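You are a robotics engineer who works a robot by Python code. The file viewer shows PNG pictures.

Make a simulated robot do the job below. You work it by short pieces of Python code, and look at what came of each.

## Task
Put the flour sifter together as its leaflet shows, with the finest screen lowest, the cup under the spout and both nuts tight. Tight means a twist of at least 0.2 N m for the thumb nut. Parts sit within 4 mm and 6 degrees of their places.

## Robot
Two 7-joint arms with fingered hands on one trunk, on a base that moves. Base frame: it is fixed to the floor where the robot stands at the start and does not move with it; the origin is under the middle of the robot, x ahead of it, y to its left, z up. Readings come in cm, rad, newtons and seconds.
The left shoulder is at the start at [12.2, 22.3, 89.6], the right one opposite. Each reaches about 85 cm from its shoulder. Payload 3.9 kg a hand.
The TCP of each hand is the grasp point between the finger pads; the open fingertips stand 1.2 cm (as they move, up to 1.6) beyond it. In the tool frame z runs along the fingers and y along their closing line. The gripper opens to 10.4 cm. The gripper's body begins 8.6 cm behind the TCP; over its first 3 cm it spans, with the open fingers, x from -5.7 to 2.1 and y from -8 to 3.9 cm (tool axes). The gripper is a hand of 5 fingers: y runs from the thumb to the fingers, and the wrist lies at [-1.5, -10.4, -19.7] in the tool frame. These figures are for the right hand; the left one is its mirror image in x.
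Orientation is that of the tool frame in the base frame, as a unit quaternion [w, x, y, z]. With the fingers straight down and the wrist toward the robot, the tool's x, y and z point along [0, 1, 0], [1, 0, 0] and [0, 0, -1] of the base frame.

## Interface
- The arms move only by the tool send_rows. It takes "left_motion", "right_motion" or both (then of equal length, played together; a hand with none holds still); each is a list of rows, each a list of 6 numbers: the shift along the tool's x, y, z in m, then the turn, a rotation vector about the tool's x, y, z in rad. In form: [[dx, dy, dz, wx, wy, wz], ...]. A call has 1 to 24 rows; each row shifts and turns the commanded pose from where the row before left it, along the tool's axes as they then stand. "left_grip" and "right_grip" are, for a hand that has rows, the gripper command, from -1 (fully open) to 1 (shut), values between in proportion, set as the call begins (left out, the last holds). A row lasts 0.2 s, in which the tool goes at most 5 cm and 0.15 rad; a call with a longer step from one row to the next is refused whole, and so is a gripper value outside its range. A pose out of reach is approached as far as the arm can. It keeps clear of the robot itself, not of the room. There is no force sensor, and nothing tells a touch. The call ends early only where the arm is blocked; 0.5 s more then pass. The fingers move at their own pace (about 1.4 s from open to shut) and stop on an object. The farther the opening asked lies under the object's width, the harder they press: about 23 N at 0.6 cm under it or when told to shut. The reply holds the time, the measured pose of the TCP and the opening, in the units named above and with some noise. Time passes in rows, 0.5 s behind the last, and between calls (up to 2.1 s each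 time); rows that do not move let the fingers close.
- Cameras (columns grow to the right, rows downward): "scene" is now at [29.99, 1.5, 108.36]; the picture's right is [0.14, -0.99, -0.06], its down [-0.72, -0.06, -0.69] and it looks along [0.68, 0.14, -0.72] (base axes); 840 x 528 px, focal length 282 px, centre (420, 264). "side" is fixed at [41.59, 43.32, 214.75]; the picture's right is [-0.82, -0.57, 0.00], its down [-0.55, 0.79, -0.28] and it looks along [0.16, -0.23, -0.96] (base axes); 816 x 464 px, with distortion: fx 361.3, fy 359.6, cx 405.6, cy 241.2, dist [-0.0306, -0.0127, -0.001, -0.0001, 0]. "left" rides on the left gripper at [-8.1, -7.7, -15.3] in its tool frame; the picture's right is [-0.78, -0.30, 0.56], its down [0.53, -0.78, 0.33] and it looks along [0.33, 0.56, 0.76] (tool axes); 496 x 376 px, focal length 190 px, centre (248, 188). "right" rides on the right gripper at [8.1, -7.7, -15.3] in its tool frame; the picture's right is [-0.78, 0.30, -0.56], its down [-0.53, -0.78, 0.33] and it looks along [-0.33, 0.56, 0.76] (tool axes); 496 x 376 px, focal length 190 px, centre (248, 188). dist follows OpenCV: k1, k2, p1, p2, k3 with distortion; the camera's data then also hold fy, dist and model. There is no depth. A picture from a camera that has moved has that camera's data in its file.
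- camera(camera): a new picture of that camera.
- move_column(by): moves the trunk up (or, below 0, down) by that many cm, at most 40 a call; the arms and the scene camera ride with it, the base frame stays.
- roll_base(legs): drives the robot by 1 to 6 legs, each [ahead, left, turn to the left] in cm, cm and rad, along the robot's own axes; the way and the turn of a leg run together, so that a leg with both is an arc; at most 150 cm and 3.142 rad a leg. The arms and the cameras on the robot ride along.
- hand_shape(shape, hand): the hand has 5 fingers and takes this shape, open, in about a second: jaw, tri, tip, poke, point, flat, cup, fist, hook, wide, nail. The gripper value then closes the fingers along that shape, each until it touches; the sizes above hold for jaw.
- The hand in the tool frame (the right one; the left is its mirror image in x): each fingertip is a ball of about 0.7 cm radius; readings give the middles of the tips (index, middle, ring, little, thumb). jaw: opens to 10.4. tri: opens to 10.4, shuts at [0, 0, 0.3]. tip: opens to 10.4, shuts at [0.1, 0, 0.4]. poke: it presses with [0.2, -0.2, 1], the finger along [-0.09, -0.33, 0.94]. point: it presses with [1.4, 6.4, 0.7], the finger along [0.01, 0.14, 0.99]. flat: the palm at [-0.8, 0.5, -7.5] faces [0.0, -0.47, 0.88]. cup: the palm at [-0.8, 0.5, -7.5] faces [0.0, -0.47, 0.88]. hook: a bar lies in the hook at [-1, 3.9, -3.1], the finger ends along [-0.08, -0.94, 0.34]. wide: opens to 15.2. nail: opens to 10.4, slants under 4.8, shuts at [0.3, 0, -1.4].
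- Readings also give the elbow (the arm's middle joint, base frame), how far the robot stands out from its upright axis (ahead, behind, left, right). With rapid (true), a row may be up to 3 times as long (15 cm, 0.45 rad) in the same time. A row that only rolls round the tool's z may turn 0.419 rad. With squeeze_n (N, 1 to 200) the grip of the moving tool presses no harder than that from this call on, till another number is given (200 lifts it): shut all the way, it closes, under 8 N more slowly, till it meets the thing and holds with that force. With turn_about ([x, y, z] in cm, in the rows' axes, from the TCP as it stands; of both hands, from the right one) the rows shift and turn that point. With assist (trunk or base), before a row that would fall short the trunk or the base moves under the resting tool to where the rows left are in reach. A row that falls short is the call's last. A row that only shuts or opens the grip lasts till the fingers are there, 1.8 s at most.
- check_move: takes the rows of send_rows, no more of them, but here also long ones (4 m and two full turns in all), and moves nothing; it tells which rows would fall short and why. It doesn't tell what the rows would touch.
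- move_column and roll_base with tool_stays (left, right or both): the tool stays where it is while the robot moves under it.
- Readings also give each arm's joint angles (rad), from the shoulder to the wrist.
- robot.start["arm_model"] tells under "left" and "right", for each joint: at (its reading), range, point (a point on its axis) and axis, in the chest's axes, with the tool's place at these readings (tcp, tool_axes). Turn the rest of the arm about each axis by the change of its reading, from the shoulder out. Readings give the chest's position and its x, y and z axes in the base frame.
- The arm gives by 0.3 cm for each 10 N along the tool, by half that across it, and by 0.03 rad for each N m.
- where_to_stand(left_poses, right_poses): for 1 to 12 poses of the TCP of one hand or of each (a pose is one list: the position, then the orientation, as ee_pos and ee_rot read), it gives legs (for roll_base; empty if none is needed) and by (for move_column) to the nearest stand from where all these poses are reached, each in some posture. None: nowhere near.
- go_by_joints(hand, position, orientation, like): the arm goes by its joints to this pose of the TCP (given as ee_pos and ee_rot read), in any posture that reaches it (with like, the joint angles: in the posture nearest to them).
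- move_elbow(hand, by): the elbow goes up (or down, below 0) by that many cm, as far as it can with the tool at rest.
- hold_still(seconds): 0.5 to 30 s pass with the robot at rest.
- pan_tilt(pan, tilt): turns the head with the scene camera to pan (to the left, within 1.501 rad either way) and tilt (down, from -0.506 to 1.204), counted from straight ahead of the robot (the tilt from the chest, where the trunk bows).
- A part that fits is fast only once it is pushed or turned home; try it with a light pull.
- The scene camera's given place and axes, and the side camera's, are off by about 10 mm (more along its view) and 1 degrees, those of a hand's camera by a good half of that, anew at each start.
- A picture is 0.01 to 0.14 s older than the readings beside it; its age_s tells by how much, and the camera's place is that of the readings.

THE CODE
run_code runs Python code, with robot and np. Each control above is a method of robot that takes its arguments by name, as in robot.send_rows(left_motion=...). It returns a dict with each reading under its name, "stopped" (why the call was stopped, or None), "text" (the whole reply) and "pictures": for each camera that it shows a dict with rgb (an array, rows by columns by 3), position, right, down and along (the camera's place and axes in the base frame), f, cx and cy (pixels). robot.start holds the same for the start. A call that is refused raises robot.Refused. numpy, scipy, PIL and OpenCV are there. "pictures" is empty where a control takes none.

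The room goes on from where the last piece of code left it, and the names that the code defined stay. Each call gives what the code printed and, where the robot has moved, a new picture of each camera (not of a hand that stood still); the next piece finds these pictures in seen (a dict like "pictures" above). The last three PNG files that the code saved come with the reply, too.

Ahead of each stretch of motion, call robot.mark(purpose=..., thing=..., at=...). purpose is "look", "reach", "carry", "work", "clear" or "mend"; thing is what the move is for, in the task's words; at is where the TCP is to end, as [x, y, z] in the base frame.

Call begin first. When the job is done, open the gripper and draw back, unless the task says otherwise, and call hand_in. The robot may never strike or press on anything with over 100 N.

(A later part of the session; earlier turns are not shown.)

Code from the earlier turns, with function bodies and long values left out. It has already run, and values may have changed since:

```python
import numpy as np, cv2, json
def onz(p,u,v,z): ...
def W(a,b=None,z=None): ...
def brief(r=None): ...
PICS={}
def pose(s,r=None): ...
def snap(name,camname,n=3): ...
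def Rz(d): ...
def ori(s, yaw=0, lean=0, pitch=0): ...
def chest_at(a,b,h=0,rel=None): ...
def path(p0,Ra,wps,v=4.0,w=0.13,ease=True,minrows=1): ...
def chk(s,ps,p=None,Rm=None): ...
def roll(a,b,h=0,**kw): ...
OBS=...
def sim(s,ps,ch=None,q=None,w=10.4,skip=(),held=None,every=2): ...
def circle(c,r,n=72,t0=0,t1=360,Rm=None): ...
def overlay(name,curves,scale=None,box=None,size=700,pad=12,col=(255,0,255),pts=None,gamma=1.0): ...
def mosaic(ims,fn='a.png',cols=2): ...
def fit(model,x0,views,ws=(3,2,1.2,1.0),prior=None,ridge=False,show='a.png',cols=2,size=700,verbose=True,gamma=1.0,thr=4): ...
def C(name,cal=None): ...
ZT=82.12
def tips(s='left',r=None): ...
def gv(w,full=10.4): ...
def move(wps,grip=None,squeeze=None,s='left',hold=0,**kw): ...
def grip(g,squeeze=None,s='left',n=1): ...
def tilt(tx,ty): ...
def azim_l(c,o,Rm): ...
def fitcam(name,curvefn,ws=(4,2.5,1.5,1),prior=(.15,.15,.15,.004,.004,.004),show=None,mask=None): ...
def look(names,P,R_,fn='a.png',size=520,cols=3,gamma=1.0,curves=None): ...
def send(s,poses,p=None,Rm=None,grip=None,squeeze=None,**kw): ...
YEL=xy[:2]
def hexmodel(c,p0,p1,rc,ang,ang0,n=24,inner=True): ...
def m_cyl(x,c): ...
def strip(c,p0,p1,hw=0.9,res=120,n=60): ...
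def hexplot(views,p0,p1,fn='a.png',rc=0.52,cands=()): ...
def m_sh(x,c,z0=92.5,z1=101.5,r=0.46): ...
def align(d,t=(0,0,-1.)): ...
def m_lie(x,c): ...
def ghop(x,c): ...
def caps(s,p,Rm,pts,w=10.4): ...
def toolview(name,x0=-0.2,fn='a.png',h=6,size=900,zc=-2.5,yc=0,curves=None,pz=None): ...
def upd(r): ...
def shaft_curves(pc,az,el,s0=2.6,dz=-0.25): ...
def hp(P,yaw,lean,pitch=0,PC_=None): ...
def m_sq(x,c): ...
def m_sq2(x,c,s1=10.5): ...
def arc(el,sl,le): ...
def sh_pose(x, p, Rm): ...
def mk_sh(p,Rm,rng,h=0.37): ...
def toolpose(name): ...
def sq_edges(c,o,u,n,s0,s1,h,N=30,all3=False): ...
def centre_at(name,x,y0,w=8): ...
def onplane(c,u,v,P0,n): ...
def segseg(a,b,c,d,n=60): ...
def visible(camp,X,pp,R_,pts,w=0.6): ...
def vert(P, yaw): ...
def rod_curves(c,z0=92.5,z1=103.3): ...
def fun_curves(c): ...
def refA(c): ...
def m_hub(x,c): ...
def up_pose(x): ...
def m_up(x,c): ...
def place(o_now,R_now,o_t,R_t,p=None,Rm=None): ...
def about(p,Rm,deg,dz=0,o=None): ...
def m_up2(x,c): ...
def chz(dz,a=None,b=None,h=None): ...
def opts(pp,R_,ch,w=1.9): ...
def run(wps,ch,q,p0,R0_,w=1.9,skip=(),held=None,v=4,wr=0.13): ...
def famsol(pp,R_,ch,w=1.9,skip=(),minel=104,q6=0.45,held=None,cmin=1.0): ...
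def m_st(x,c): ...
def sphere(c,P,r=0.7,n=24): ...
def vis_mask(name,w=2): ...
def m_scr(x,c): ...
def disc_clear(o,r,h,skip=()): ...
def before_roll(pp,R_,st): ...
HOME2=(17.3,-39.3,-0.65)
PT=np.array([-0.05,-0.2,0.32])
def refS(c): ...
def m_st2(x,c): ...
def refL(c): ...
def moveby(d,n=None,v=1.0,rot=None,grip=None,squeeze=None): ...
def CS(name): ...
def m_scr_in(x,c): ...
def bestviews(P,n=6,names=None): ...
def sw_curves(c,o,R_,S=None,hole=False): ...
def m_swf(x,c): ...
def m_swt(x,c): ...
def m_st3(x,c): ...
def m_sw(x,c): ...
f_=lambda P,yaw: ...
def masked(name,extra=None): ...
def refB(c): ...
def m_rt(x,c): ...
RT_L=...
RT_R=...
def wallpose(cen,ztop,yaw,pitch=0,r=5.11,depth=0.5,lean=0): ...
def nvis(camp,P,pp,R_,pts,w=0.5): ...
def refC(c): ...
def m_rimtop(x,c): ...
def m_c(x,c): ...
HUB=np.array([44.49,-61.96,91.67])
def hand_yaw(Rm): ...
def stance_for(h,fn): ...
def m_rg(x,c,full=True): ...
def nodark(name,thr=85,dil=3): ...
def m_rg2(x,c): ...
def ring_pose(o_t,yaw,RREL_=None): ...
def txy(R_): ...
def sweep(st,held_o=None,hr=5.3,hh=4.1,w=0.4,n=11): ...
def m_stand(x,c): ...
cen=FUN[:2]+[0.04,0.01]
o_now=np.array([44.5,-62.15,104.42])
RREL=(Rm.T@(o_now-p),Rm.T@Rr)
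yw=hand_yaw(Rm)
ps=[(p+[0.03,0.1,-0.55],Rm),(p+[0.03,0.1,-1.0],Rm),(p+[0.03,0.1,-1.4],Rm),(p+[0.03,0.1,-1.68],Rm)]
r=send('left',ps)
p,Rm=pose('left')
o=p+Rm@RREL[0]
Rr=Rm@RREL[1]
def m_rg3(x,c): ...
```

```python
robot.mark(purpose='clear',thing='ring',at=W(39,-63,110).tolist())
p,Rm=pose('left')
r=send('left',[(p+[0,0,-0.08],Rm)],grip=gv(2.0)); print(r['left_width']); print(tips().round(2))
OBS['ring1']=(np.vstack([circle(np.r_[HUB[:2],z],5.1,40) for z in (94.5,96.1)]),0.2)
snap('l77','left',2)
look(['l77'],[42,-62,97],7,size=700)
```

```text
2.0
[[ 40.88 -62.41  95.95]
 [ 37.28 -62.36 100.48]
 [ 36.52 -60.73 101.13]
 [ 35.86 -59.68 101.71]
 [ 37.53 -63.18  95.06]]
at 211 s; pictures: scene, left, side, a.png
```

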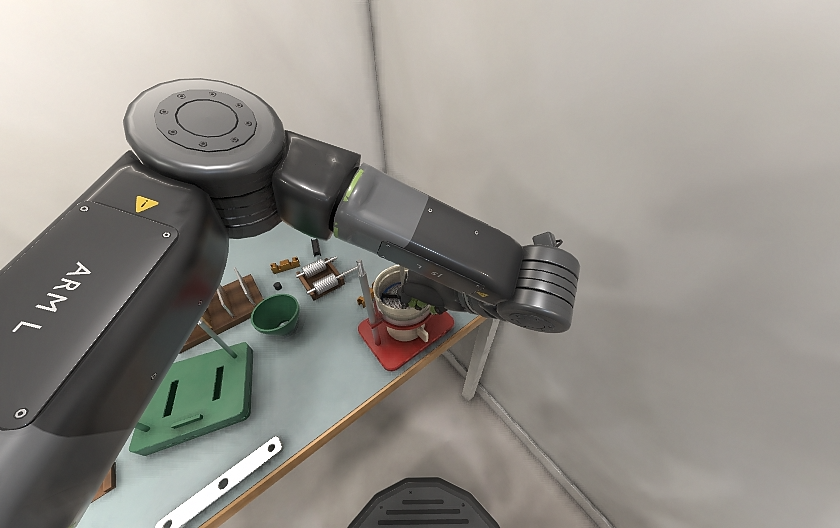

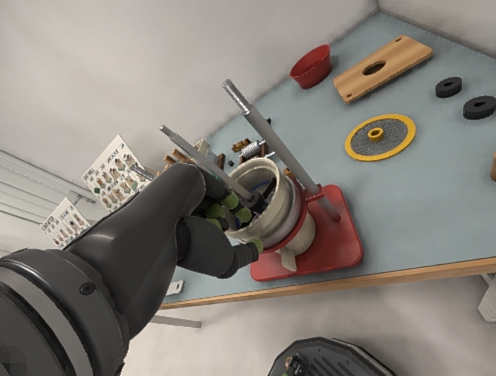

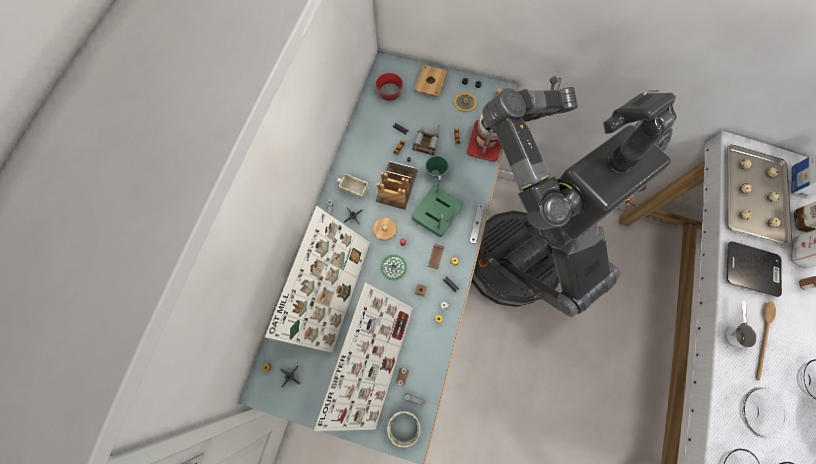

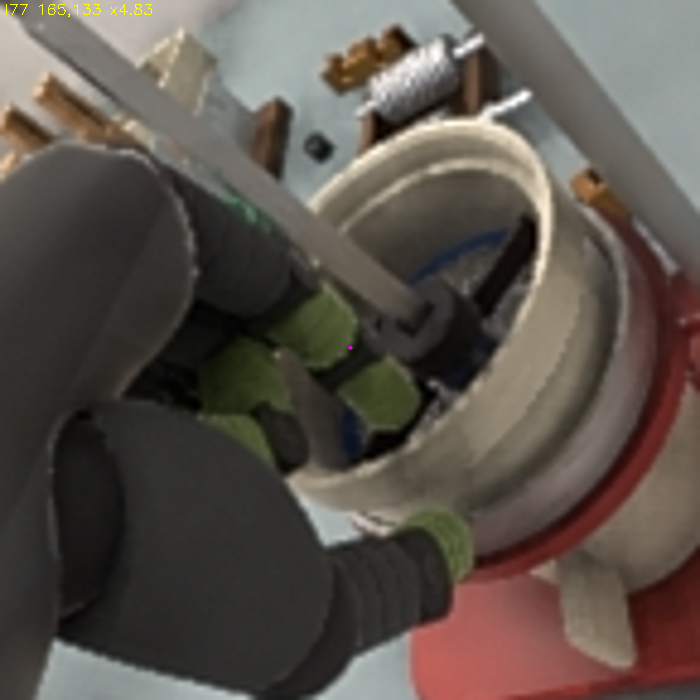

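```python
p,Rm=pose('left')
YW=-40
pY,RY=hp([YEL[0],YEL[1],83.3],YW,29,0,PT)
pre=before_roll(pY+[0,0,24],RY,HOME2); print(pre[0])
mid=(np.array([40.0,-68.5,111.0]),ori('left',-8,12,8))
wps=[(p+[-0.1,0,2.5],Rm),(p+[-1.2,-0.3,10],Rm),mid,pre]
ps=path(p,Rm,wps,v=3.5,w=0.12); print(len(ps)); qe=sim('left',ps,w=3.2,every=1,skip=('ring1',)); print(chk('left',ps))
ch2=chest_at(*HOME2)
ps2=path(pY+[0,0,24],RY,[(pY+[0,0,5],RY)]); sim('left',ps2,ch=ch2,q=qe,w=3.2)
```

```text
[ 48.058 -76.679 107.556]
14
0 [ 39. -63.  98.] [ 1.94 -0.14 -1.87  1.75 -1.72  2.01 -0.49]  el [ 44. -45. 125.] 2.1 index-shaft
1 [ 39. -63. 101.] [ 2.04 -0.13 -1.84  1.74 -1.64  2.01 -0.53]  el [ 43. -44. 128.] 2.5 index-shaft
2 [ 38. -63. 105.] [ 2.13 -0.14 -1.81  1.72 -1.56  2.01 -0.57]  el [ 42. -44. 130.] 3.1 index-shaft
3 [ 38. -63. 107.] [ 2.17 -0.1  -1.77  1.74 -1.58  1.99 -0.62]  el [ 43. -42. 132.] 3.2 index-shaft
4 [ 38. -64. 109.] [ 2.19 -0.05 -1.73  1.77 -1.63  1.93 -0.7 ]  el [ 44. -41. 133.] 3.5 index-shaft
5 [ 39. -66. 110.] [ 2.2   0.01 -1.7   1.78 -1.69  1.85 -0.79]  el [ 45. -39. 133.] 4.4 index-rodR
6 [ 40. -68. 111.] [ 2.19  0.06 -1.69  1.79 -1.76  1.76 -0.88]  el [ 46. -38. 133.] 3.9 index-rodR
7 [ 40. -69. 111.] [ 2.16  0.11 -1.67  1.8  -1.82  1.66 -0.96]  el [ 47. -37. 132.] 3.6 index-rodR
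8 [ 41. -70. 111.] [ 2.12  0.17 -1.66  1.8  -1.86  1.55 -1.05]  el [ 49. -36. 131.] 3.6 index-rodR
9 [ 43. -72. 111.] [ 2.08  0.23 -1.65  1.78 -1.9   1.43 -1.15]  el [ 50. -35. 129.] 4.1 index-rodR
10 [ 44. -73. 110.] [ 2.02  0.28 -1.64  1.74 -1.92  1.3  -1.27]  el [ 52. -34. 128.] 4.0 thumb-rodR
11 [ 45. -75. 109.] [ 1.96  0.33 -1.63  1.69 -1.92  1.17 -1.41]  el [ 53. -33. 126.] 3.9 thumb-rodR
12 [ 47. -76. 108.] [ 1.89  0.36 -1.62  1.61 -1.88  1.03 -1.58]  el [ 54. -32. 123.] 4.5 thumb-rodR
13 [ 48. -77. 108.] [ 1.85  0.36 -1.61  1.56 -1.85  0.97 -1.67]  el [ 54. -32. 122.] 5.0 thumb-rodR
every row is in reach
0 [ 58. -78. 105.] [ 1.82  0.37 -1.63  1.58 -1.9   0.94 -1.64]  el [ 63. -34. 121.] 11.7 wrist-rodR
2 [ 58. -78.  98.] [ 1.7   0.37 -1.7   1.6  -2.07  0.85 -1.55]  el [ 64. -34. 117.] 8.1 fore-shaft
4 [ 58. -78.  90.] [ 1.57  0.35 -1.76  1.56 -2.25  0.76 -1.47]  el [ 64. -35. 113.] 4.9 cam-rodR
5 [ 58. -78.  89.] [ 1.54  0.35 -1.77  1.55 -2.29  0.75 -1.45]  el [ 63. -35. 112.] 4.5 cam-rodR
at 211 s; pictures: scene, side
```

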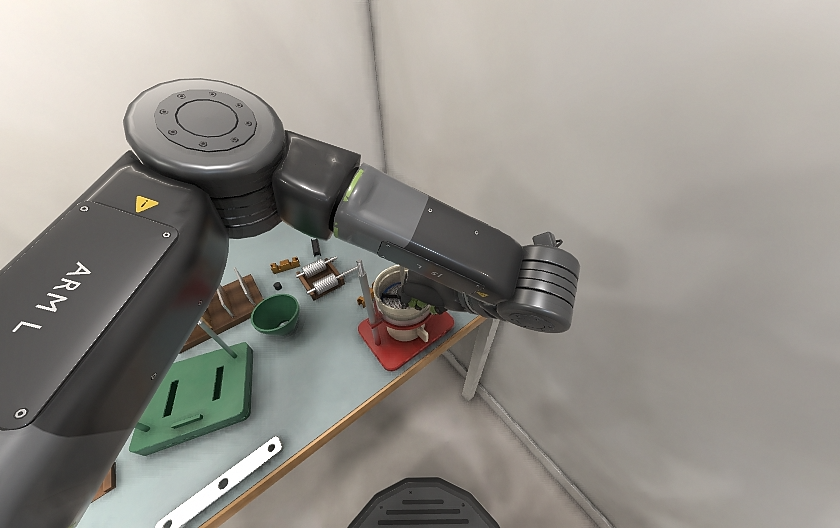

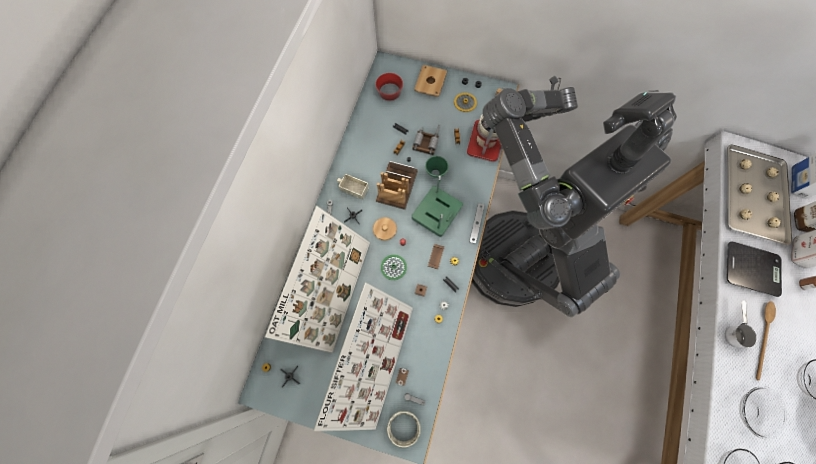

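```python
r=send('left',ps[:4]); print(r['stopped'])
robot.mark(purpose='reach',thing='yellow screen',at=W(*pY).tolist())
r=send('left',ps[4:],grip=gv(3.2)); print(r['stopped'])
r=roll(*HOME2); print(r['stopped']); brief()
snap('s78','scene',5); snap('l78','left',3)
c=CS('s78')
xs=fit(m_rg3,[44.5,-61.95,96.3,0,0],[c],ws=(2,1.2,1),prior=[1,1,0.5,3,3],show='a.png',size=800)
xy=fit(m_scr,[*YEL[:2],ZT,0,0],[c],ws=(2,1.2,1),prior=[1,1,0.01,.01,.01],show='b.png',size=600)
```

```text
None
None
None
t 217.0 robot a,b [ 17.786 -39.404] h -0.332 trunk [-26.9, 12.2] out [60.6, 38.5, 38.5, 40.6] head [-0.002, 0.749]
  left T [ 57.736 -78.58  107.27 ] w 3.02 tip q [1.866, 0.367, -1.628, 1.562, -1.845, 0.953, -1.662] elbowT [ 63.062 -33.814 122.59 ]
  right T [ -3.478 -60.155  34.48 ] w 10.37 jaw q [-0.237, 0.375, -0.632, 0.759, 0.429, -0.483, 0.571] elbowT [ -6.505 -62.732  85.2  ]
fit [ 44.348 -61.813  96.289  -0.282  -0.835] +- [0.024 0.022 0.056 0.29  0.283] res ['0.10/138']
fit [ 57.268 -78.578  82.12    0.      0.   ] +- [0.015 0.016 0.01  0.01  0.01 ] res ['0.17/128']
at 217 s; pictures: scene, right, left, side, a.png, b.png
```

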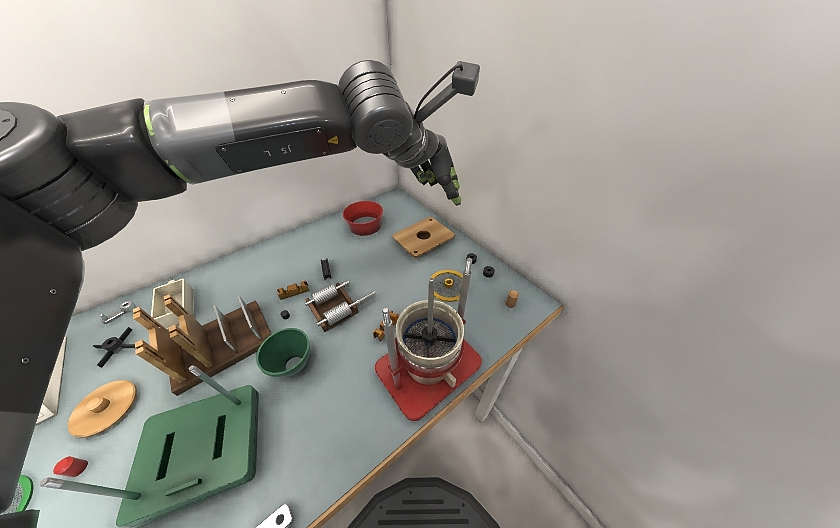

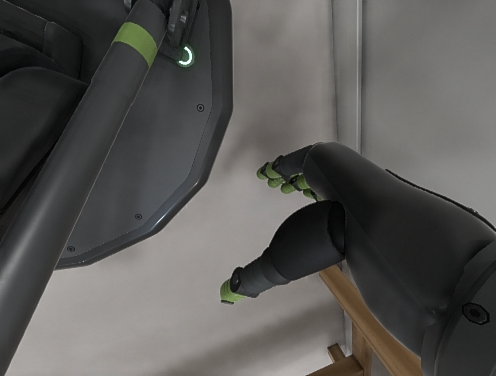

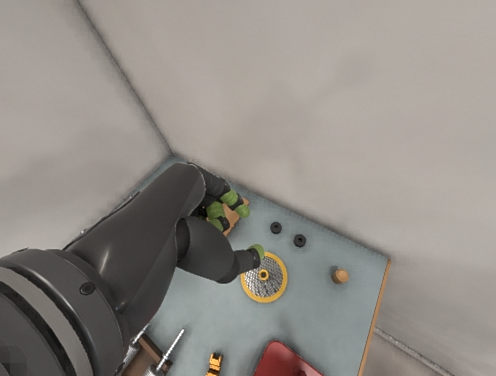

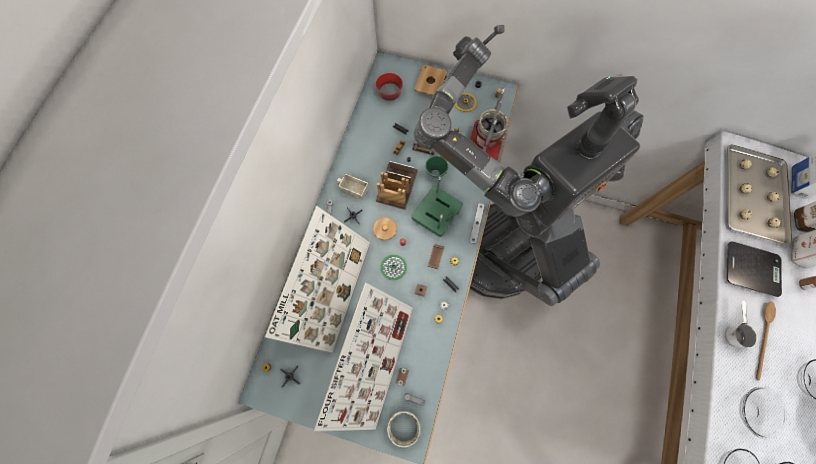

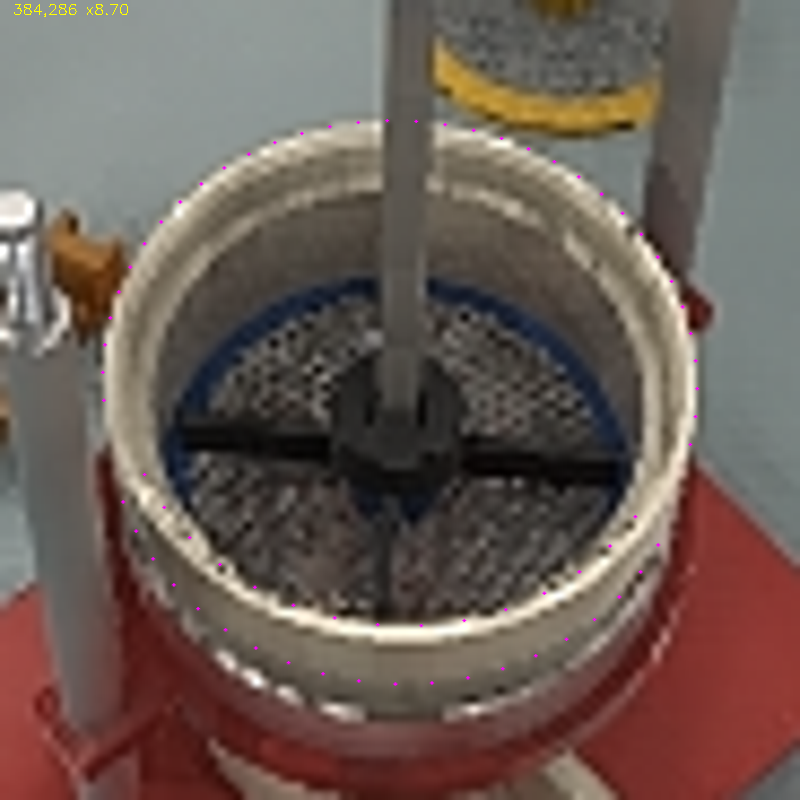

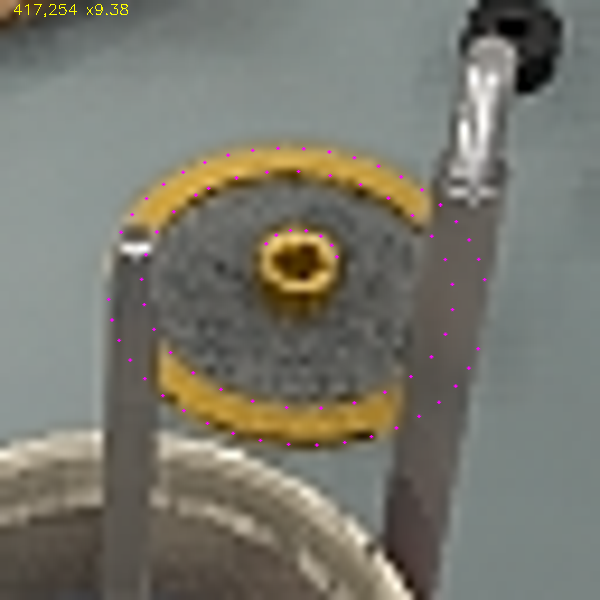

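```python
d=fit(lambda x,c:[k+np.r_[x,0] for k in rod_curves(c,93,103)],[0,0],[CS('s78')],ws=(2,1.2,1),prior=[1,1],show=None)
YEL=np.array([57.3,-78.55])
pY,RY=hp([YEL[0],YEL[1],83.3],YW,29,0,PT)
p,Rm=pose('left'); ps=path(p,Rm,[(pY+[0,0,3.0],RY)],v=4); qe=sim('left',ps+[(pY,RY)],w=3.2); 
r=send('left',ps); print(r['stopped']); brief()
snap('l79','left',4); masked('l79'); snap('s79','scene',4)
xy=fit(m_scr,[*YEL[:2],ZT,0,0],[C('l79')],ws=(4,2,1.2,1),prior=[1,1,1,.5,.5],show='b.png',size=700)
t=tips(); print(t.round(2),(t[0]+t[4])/2)
```

```text
fit [-0.036  0.039] +- [0.021 0.017] res ['0.17/95']
0 [ 58. -79. 105.] [ 1.83  0.36 -1.65  1.56 -1.89  0.92 -1.64]  el [ 63. -34. 122.] 11.7 wrist-rodR
2 [ 58. -79.  98.] [ 1.73  0.36 -1.72  1.59 -2.04  0.84 -1.55]  el [ 64. -34. 118.] 8.4 fore-shaft
4 [ 58. -79.  92.] [ 1.61  0.34 -1.77  1.56 -2.21  0.77 -1.47]  el [ 64. -35. 114.] 5.5 cam-rodR
6 [ 58. -79.  87.] [ 1.51  0.33 -1.8   1.52 -2.33  0.71 -1.42]  el [ 63. -35. 111.] 4.1 fore-ring1
7 [ 58. -79.  84.] [ 1.45  0.31 -1.81  1.47 -2.39  0.68 -1.4 ]  el [ 63. -35. 109.] 2.3 fore-ring1
None
t 218.7 robot a,b [ 17.776 -39.401] h -0.332 trunk [-26.9, 12.2] out [60.4, 38.5, 38.3, 40.6] head [-0.002, 0.749]
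  left T [ 57.619 -78.489  86.67 ] w 3.02 tip q [1.51, 0.34, -1.791, 1.531, -2.334, 0.717, -1.419] elbowT [ 63.452 -34.766 111.16 ]
  right T [ -3.509 -60.155  34.48 ] w 10.37 jaw q [-0.237, 0.374, -0.632, 0.756, 0.431, -0.482, 0.569] elbowT [ -6.505 -62.732  85.2  ]
fit [ 57.324 -78.302  82.287   0.342   0.187] +- [0.007 0.014 0.053 0.379 0.409] res ['0.14/84']
[[ 59.12 -80.08  86.35]
 [ 59.3  -75.87  90.36]
 [ 60.17 -74.36  90.22]
 [ 61.01 -73.26  90.24]
 [ 55.73 -77.08  86.39]] [ 57.424 -78.581  86.373]
at 219 s; pictures: scene, left, side, b.png
```

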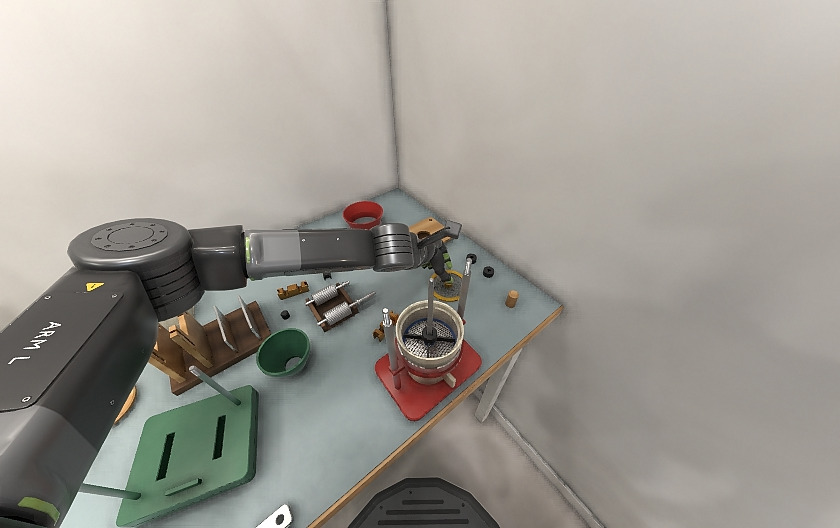

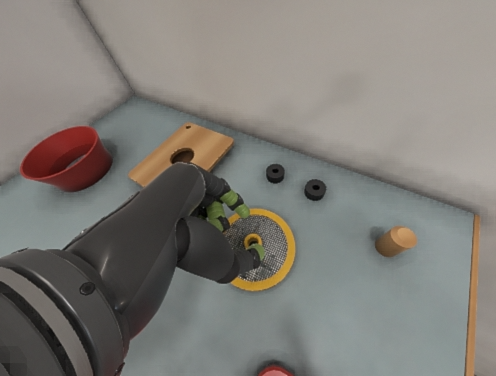

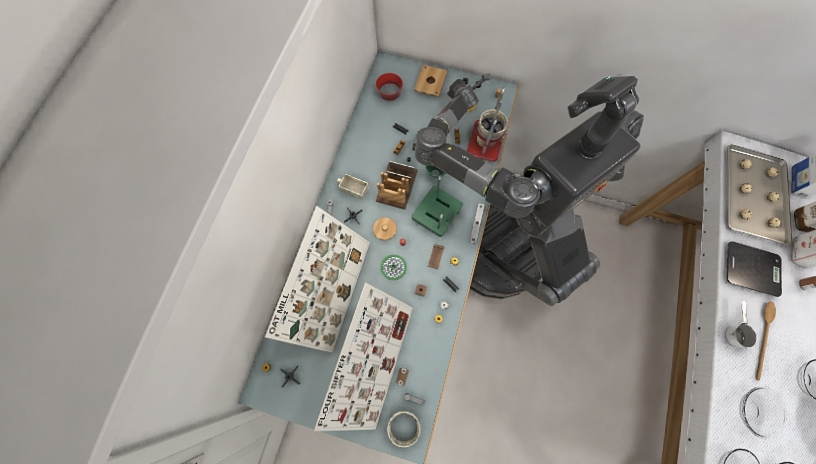

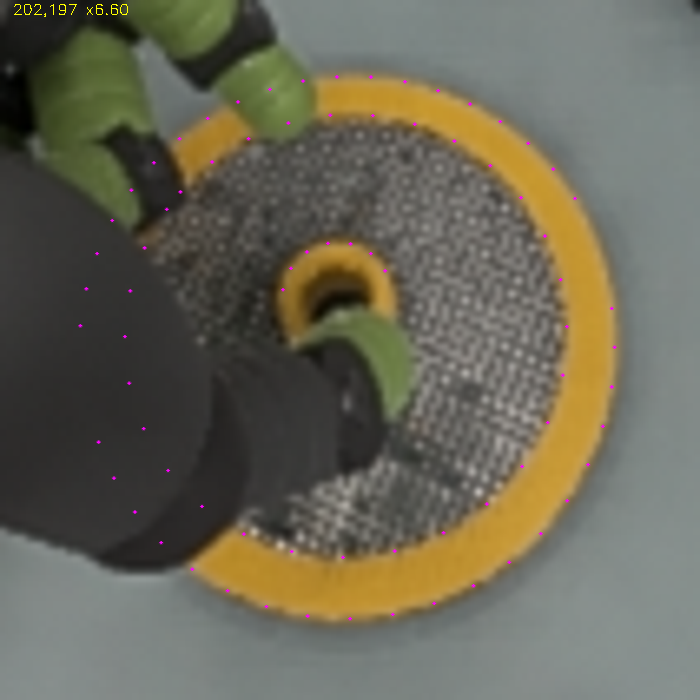

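```python
p,Rm=pose('left')
ps=[(p+[0.04,0.1,-1.3],Rm),(p+[0.04,0.1,-2.4],Rm),(p+[0.04,0.1,-3.0],Rm)]
r=send('left',ps); print(r['stopped']); t=tips(); print((t[0]+t[4])/2)
r=grip(1,squeeze=10); t=tips(); print((t[0]+t[4])/2)
robot.mark(purpose='carry',thing='yellow screen',at=W(HUB[0],HUB[1],96.7).tolist())
p,Rm=pose('left')
r=send('left',[(p,Rm),(p,Rm),(p+[0,0,0.6],Rm),(p+[0,0,1.8],Rm),(p+[0,0,3.2],Rm)]); print(r['stopped']); brief()
snap('l80','left',4); masked('l80'); t=tips(); tc=(t[0]+t[4])/2; print(tc)
xy=fit(m_scr,[*(tc-[0,0,1.22]),0,0],[C('l80')],ws=(4,2,1.2,1),prior=[1,1,1,5,5],show='b.png',size=700)
```

```text
None
[ 57.592 -78.52   83.362]
width 1.2 [[0.0, 1.29, 0.46], [0.88, -0.4, -4.73], [2.45, -0.7, -5.45], [3.64, -0.77, -6.14], [-0.01, -1.73, 0.29]]
[ 57.491 -78.387  83.375]
None
t 221.9 robot a,b [ 17.776 -39.401] h -0.332 trunk [-26.9, 12.2] out [60.2, 38.5, 38.4, 40.6] head [-0.002, 0.749]
  left T [ 57.695 -78.419  86.91 ] w 1.59 tip q [1.51, 0.346, -1.784, 1.538, -2.33, 0.726, -1.426] elbowT [ 63.36  -34.978 111.08 ]
  right T [ -3.509 -60.155  34.48 ] w 10.37 jaw q [-0.237, 0.374, -0.632, 0.756, 0.431, -0.482, 0.569] elbowT [ -6.505 -62.732  85.2  ]
[ 57.349 -78.398  86.623]
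fit [ 57.245 -78.527  85.454  -0.671  -0.714] +- [0.007 0.016 0.054 0.445 0.485] res ['0.16/90']
at 222 s; pictures: scene, left, side, b.png
```

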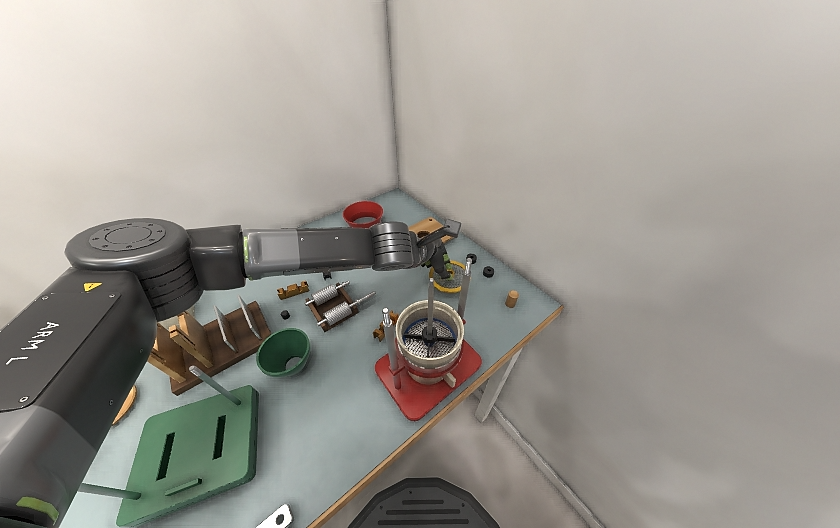

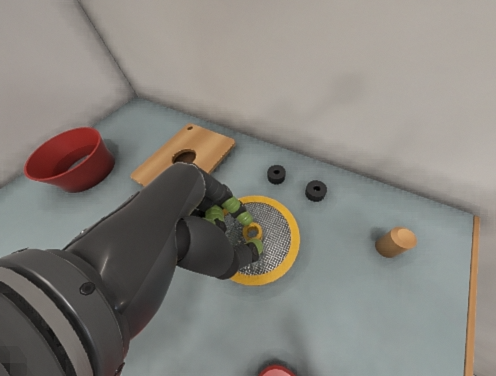

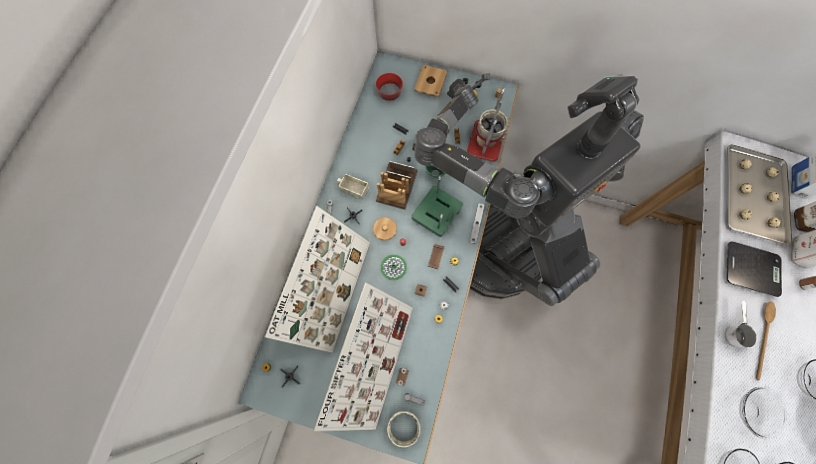

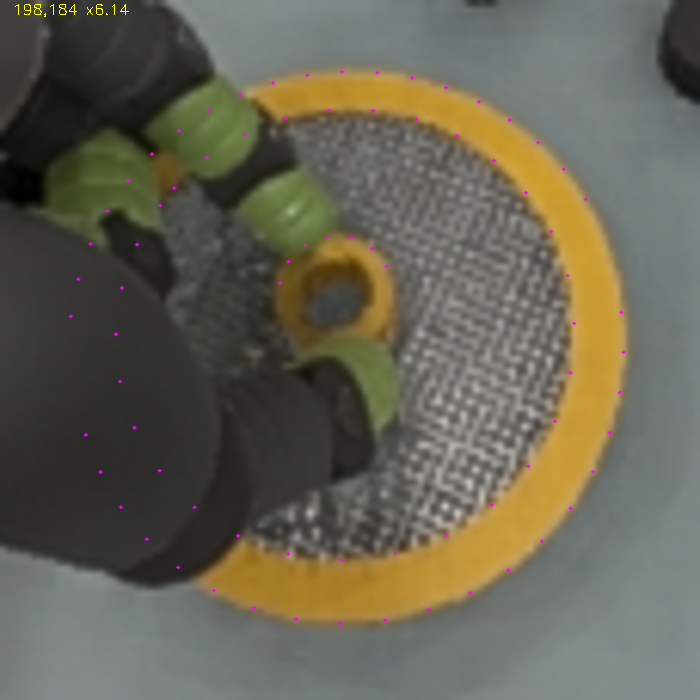

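```python
p,Rm=pose('left'); o_now=np.array([57.27,-78.5,85.42]); Rr=tilt(-0.5,-0.5); SREL=(Rm.T@(o_now-p),Rm.T@Rr)
def m_shtop(x,c,z0=100):
    R_=tilt(x[2],x[3])@Rz(x[4]); o=np.r_[x[:2],91.67]; return sq_edges(c,o,R_[:,2],R_[:,0],z0-91.67,14.5,0.362,40,True)
for n in ('l75','l76','l77'): PICS[n].pop('mask',None); masked(n)
def refR(c):
    return rod_curves(c,96,103.3)[2:]+m_rg3(np.array([44.47,-61.93,96.29,0,0]),c)
cl=fitcam('l77',refR,ws=(3,2,1.2,1))
x=fit(lambda x,c:m_shtop(x,c,97),[44.49,-61.96,-1.2,0.7,-44.5],[CS('s79'),cl],ws=(2,1.2,1),prior=[.1,.1,2,2,3],show='a.png',size=700)
top=lambda x,z:np.r_[x[:2],91.67]+tilt(x[2],x[3])[:,2]*(z-91.67)
print(top(x,107.3))
x=fit(lambda x,c:m_shtop(x,c,97),[44.49,-61.96,-1.2,0.7,-44.5],[CS('s79'),C('l77')],ws=(2,1.2,1),prior=[.1,.1,2,2,3],show=None); print(top(x,107.3))
x=fit(lambda x,c:m_shtop(x,c,97),[44.49,-61.96,-1.2,0.7,-44.5],[CS('s79'),CS('s73')],ws=(2,1.2,1),prior=[.1,.1,2,2,3],show=None); print(top(x,107.3))
c=CS('s79'); look([c],[44.6,-61.8,106.5],2,fn='b.png',size=600,curves=lambda c:[circle([44.69,-61.63,107.3],0.28,12)])
```

```text
l77 dcam [-0.061 -0.103  0.023] [-0.024  0.289  0.184] res 0.21 131
fit [ 44.499 -62.088  -0.572   0.138 -40.166] +- [0.026 0.    0.038 0.13  0.95 ] res ['0.17/119', '0.17/63']
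[ 44.537 -61.932 107.299]
fit [ 44.45  -62.014  -0.585  -0.082 -40.346] +- [0.025 0.    0.038 0.128 0.957] res ['0.21/116', '0.18/64']
[ 44.427 -61.855 107.299]
fit [ 44.345 -61.943  -4.879  -4.893 -39.986] +- [0.042 0.    0.175 0.316 1.726] res ['0.26/117', '0.24/57']
[ 43.013 -60.615 107.186]
at 222 s; pictures: a.png, b.png
```

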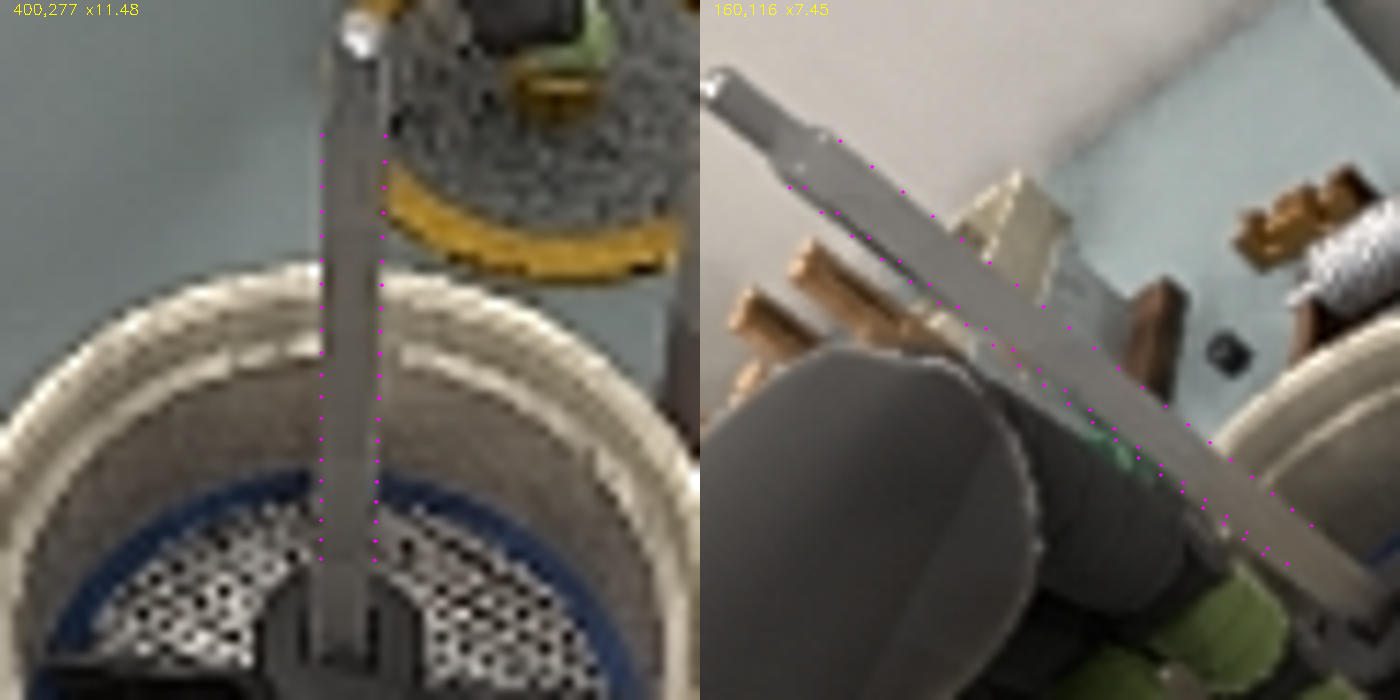

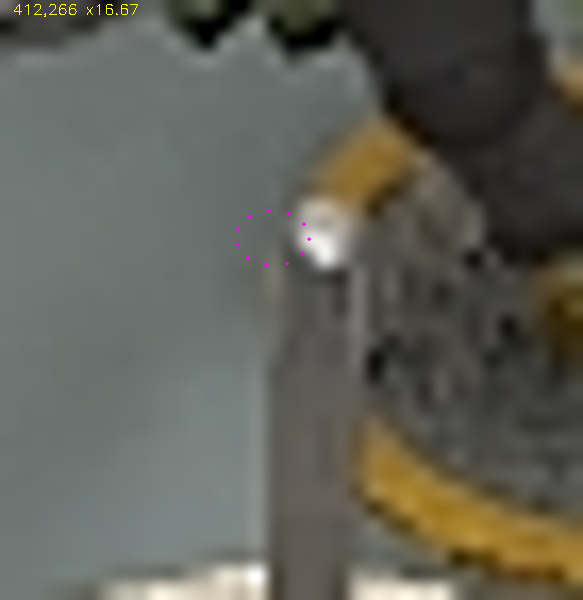

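```python
c=CS('s79')
try: print(onz(c,431.3,279.9,107.3))
except Exception as e: print(e)
SHT=np.array([44.48,-61.95,107.3])
def held_pose(o_t,yaw,REL):
    oo,RR=REL; Rh=RR.T
    for i in range(3): Rh=Rz(yaw-hand_yaw(Rh))@Rh
    return np.array(o_t,float)-Rh@oo,Rh
p,Rm=pose('left')
wps=[held_pose([57.3,-78.3,95],-42,SREL),held_pose([55,-75.5,107.5],-55,SREL),held_pose([49,-67.5,110],-76,SREL),held_pose([SHT[0],SHT[1],108.2],-89,SREL)]
ps=path(p,Rm,wps,v=3.5,w=0.11); print(len(ps)); qe=sim('left',ps,w=1.9,every=1)
print([ '%.1f %s'%disc_clear(pp+R_@SREL[0],4.85,0.4) for pp,R_ in ps]); print(chk('left',ps))
ps2=path(*ps[-1],[held_pose([HUB[0],HUB[1],95.3],-89,SREL)],v=3); sim('left',ps2,q=qe,w=1.9,every=1,skip=('shaft',))
```

```text
[ 44.506 -61.965 107.3  ]
13
0 [ 58. -78.  89.] [ 1.55  0.34 -1.78  1.54 -2.27  0.74 -1.46]  el [ 63. -35. 112.] 4.5 cam-rodR
1 [ 58. -78.  92.] [ 1.62  0.36 -1.76  1.56 -2.17  0.76 -1.51]  el [ 64. -34. 115.] 6.0 cam-rodR
2 [ 58. -78.  96.] [ 1.68  0.37 -1.74  1.58 -2.06  0.79 -1.58]  el [ 64. -34. 117.] 7.8 fore-shaft
3 [ 58. -78.  99.] [ 1.75  0.38 -1.72  1.57 -1.92  0.79 -1.7 ]  el [ 64. -33. 119.] 10.0 fore-shaft
4 [ 57. -77. 103.] [ 1.81  0.4  -1.68  1.57 -1.78  0.82 -1.83]  el [ 64. -33. 121.] 11.2 wrist-rodR
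5 [ 56. -77. 107.] [ 1.86  0.42 -1.64  1.58 -1.66  0.86 -1.95]  el [ 64. -32. 122.] 11.1 thumb-rodR
6 [ 55. -76. 109.] [ 1.88  0.44 -1.6   1.59 -1.58  0.89 -2.04]  el [ 64. -31. 123.] 10.0 thumb-rodR
7 [ 54. -74. 110.] [ 1.88  0.48 -1.56  1.62 -1.49  0.91 -2.18]  el [ 64. -30. 123.] 8.5 thumb-rodR
8 [ 52. -71. 111.] [ 1.87  0.53 -1.52  1.69 -1.4   0.93 -2.29]  el [ 64. -28. 123.] 6.7 thumb-rodR
9 [ 50. -69. 111.] [ 1.87  0.58 -1.48  1.77 -1.33  0.96 -2.38]  el [ 65. -27. 122.] 5.6 thumb-rodR
10 [ 48. -66. 111.] [ 1.85  0.62 -1.45  1.84 -1.27  0.97 -2.47]  el [ 65. -25. 122.] 4.1 thumb-shaft
11 [ 46. -63. 110.] [ 1.81  0.66 -1.42  1.93 -1.22  0.98 -2.54]  el [ 65. -24. 121.] 1.5 thumb-shaft
12 [ 45. -62. 110.] [ 1.8   0.68 -1.42  1.97 -1.21  0.98 -2.57]  el [ 65. -24. 120.] 1.0 thumb-shaft
['10.5 rodR', '10.1 sring', '10.4 rodR', '10.1 rodR', '9.3 rodR', '8.2 rodR', '6.9 rodR', '5.2 rodR', '3.4 rodR', '2.9 rodR', '1.9 shaft', '0.9 shaft', '0.3 shaft']
every row is in reach
0 [ 45. -62. 108.] [ 1.77  0.68 -1.43  1.98 -1.23  0.96 -2.58]  el [ 65. -24. 120.] 4.1 index-rodR
1 [ 45. -62. 106.] [ 1.73  0.69 -1.47  2.   -1.28  0.91 -2.58]  el [ 66. -23. 118.] 3.3 index-rodR
2 [ 45. -62. 103.] [ 1.69  0.7  -1.5   2.02 -1.34  0.87 -2.59]  el [ 66. -23. 117.] 2.8 index-rodR
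3 [ 45. -62. 101.] [ 1.65  0.7  -1.54  2.03 -1.39  0.83 -2.59]  el [ 66. -23. 116.] 2.7 index-rodR
4 [ 45. -62.  98.] [ 1.6   0.7  -1.57  2.03 -1.44  0.79 -2.6 ]  el [ 66. -23. 115.] 2.7 index-ring1
5 [ 45. -62.  97.] [ 1.58  0.7  -1.58  2.03 -1.46  0.77 -2.61]  el [ 66. -23. 114.] 1.7 little-ring1
at 222 s; pictures: scene, side
```

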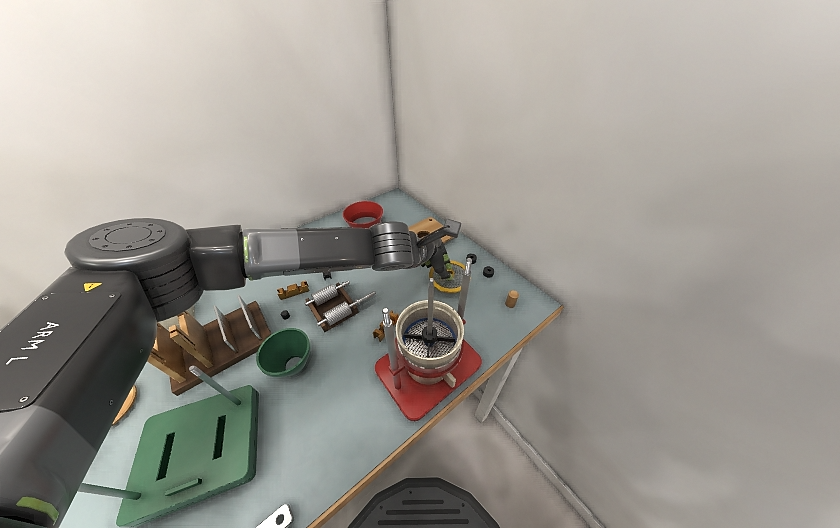

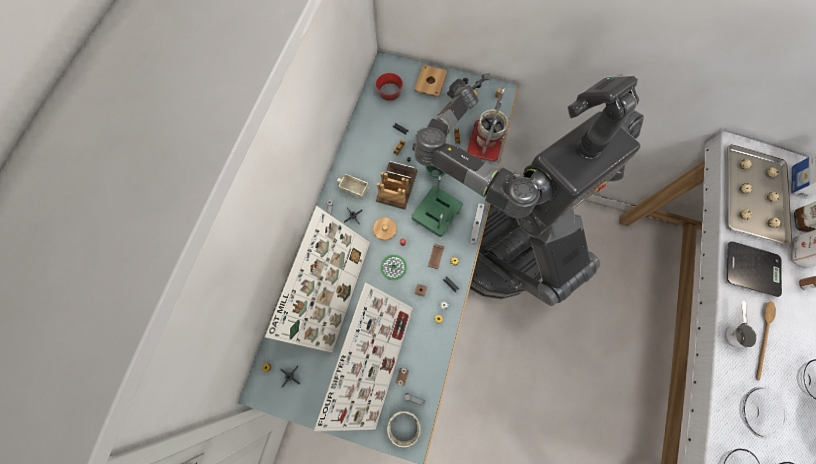

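```python
SHT=np.array([44.5,-61.96,107.3])
wps[-1]=held_pose([SHT[0],SHT[1],108.35],-89,SREL); wps[-2]=held_pose([49,-67.5,110.2],-76,SREL)
p,Rm=pose('left'); ps=path(p,Rm,wps,v=3.5,w=0.11)
r=send('left',ps); print(r['stopped']); brief()
snap('s81','scene',5); snap('l81','left',4); masked('l81')
p,Rm=pose('left'); o=p+Rm@SREL[0]; print(o,txy(Rm@SREL[1])); t=tips(); tc=(t[0]+t[4])/2; print(tc)
xs=fit(m_scr,[o[0],o[1],tc[2]-1.2,0,0],[CS('s81')],ws=(3,2,1.2,1),prior=[1,1,0.03,3,3],show='a.png',size=700)
xl=fit(m_scr,[*o,0,0],[C('l81')],ws=(3,2,1.2,1),prior=[1,1,1,3,3],show='b.png',size=700)
```

```text
None
t 225.1 robot a,b [ 17.776 -39.401] h -0.332 trunk [-26.9, 12.2] out [44.6, 38.4, 48.3, 40.4] head [-0.002, 0.749]
  left T [ 44.903 -62.026 109.95 ] w 1.42 tip q [1.775, 0.686, -1.379, 1.976, -1.223, 1.007, -2.562] elbowT [ 65.6   -23.804 119.83 ]
  right T [ -3.512 -60.133  34.5  ] w 10.37 jaw q [-0.23, 0.37, -0.635, 0.74, 0.438, -0.475, 0.562] elbowT [ -6.319 -62.804  85.15 ]
[ 44.569 -61.74  108.462] [np.float64(-0.004003470145006043), np.float64(-0.13148227190863912)]
[ 44.668 -61.773 109.691]
fit [ 44.43  -61.962 108.468   0.451  -0.363] +- [0.018 0.016 0.025 0.174 0.177] res ['0.18/145']
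fit [ 44.293 -61.512 108.5     0.584   0.038] +- [0.012 0.013 0.05  0.408 0.494] res ['0.16/90']
at 225 s; pictures: scene, left, side, a.png, b.png
```

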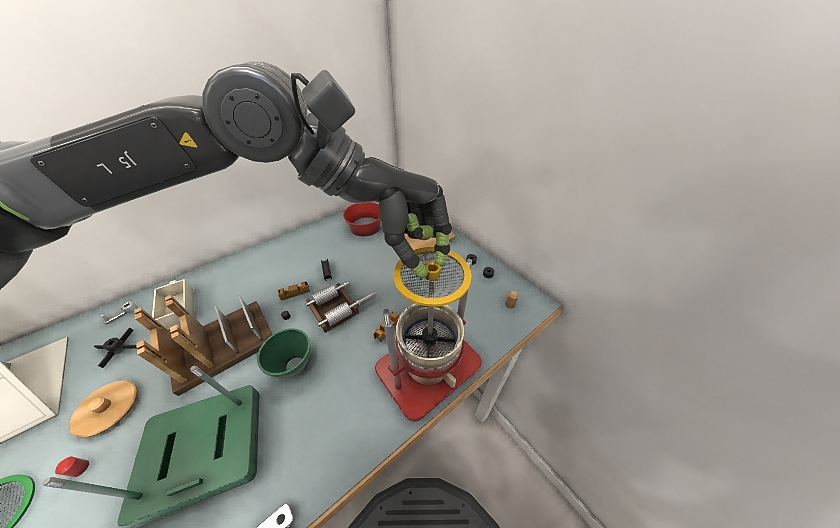

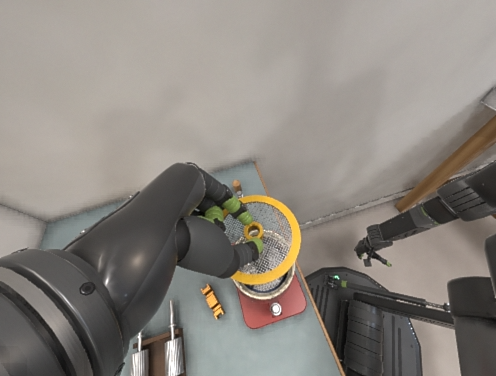

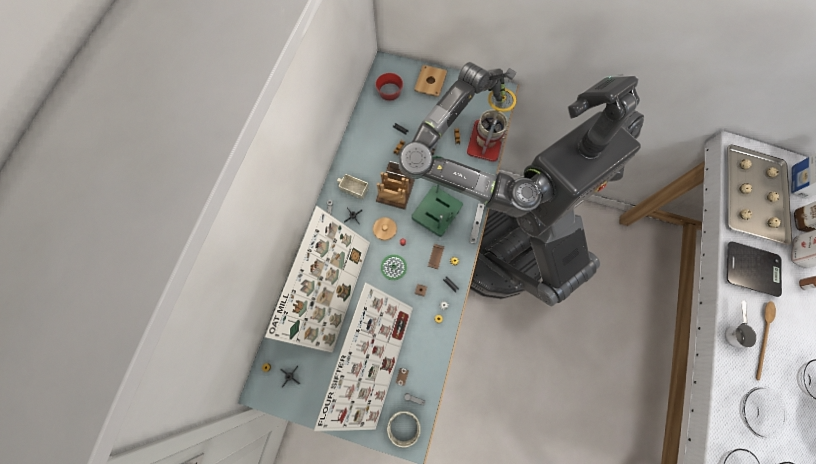

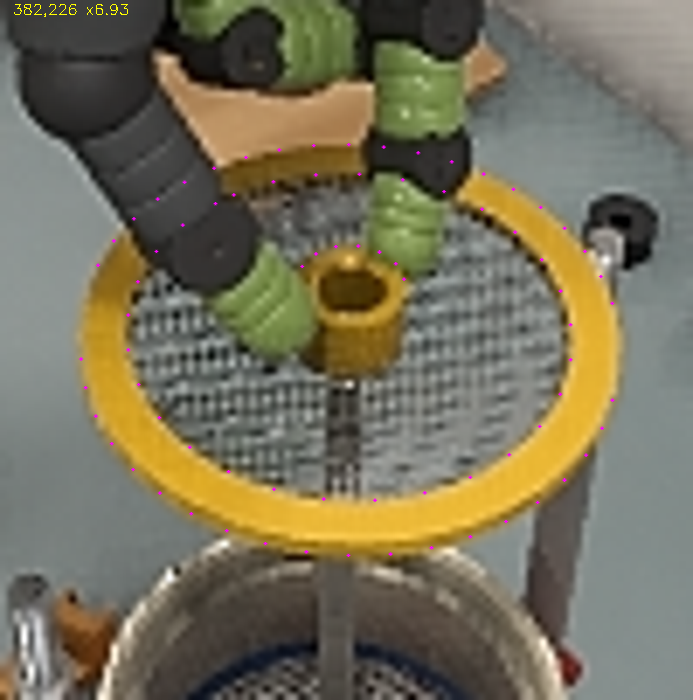

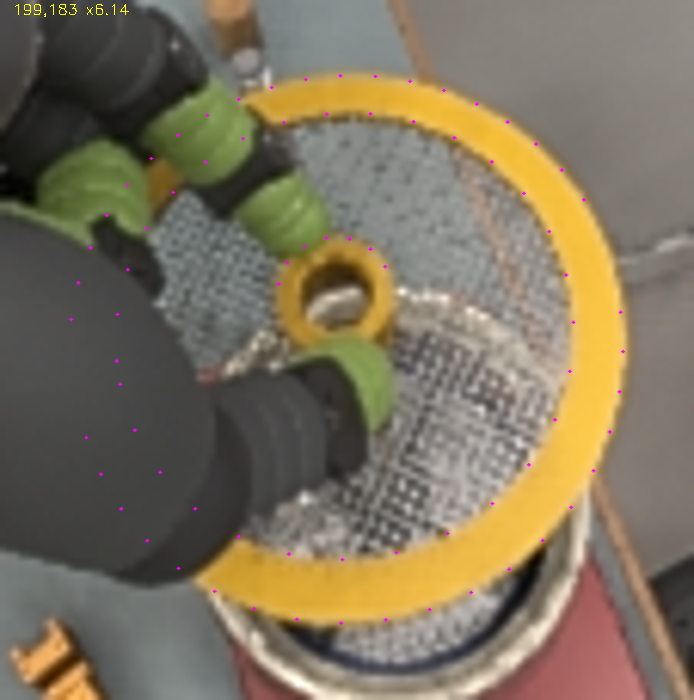

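```python
c=C('l81')
def cur(c): return [circle(SHT,0.28,12),circle(RT_L[:3],0.38,12),circle(RT_R[:3],0.38,12),circle([44.47,-61.93,96.29],5.3,60),circle(xl[:3],0.56,16),circle(xl[:3]+[0,0,1.42],0.56,16)]
mosaic([overlay(c,cur(c),size=1000),overlay(c,cur(c),box=(235,215,275,255),size=1000)],'a.png',2)
xs2=fit(m_scr,xs,[CS('s81')],ws=(1.2,1),prior=[1,1,1,3,3],show=None)
```

```text
fit [ 44.494 -62.021 108.366   0.132  -0.53 ] +- [0.031 0.027 0.045 0.2   0.197] res ['0.15/146']
at 225 s; pictures: a.png
```

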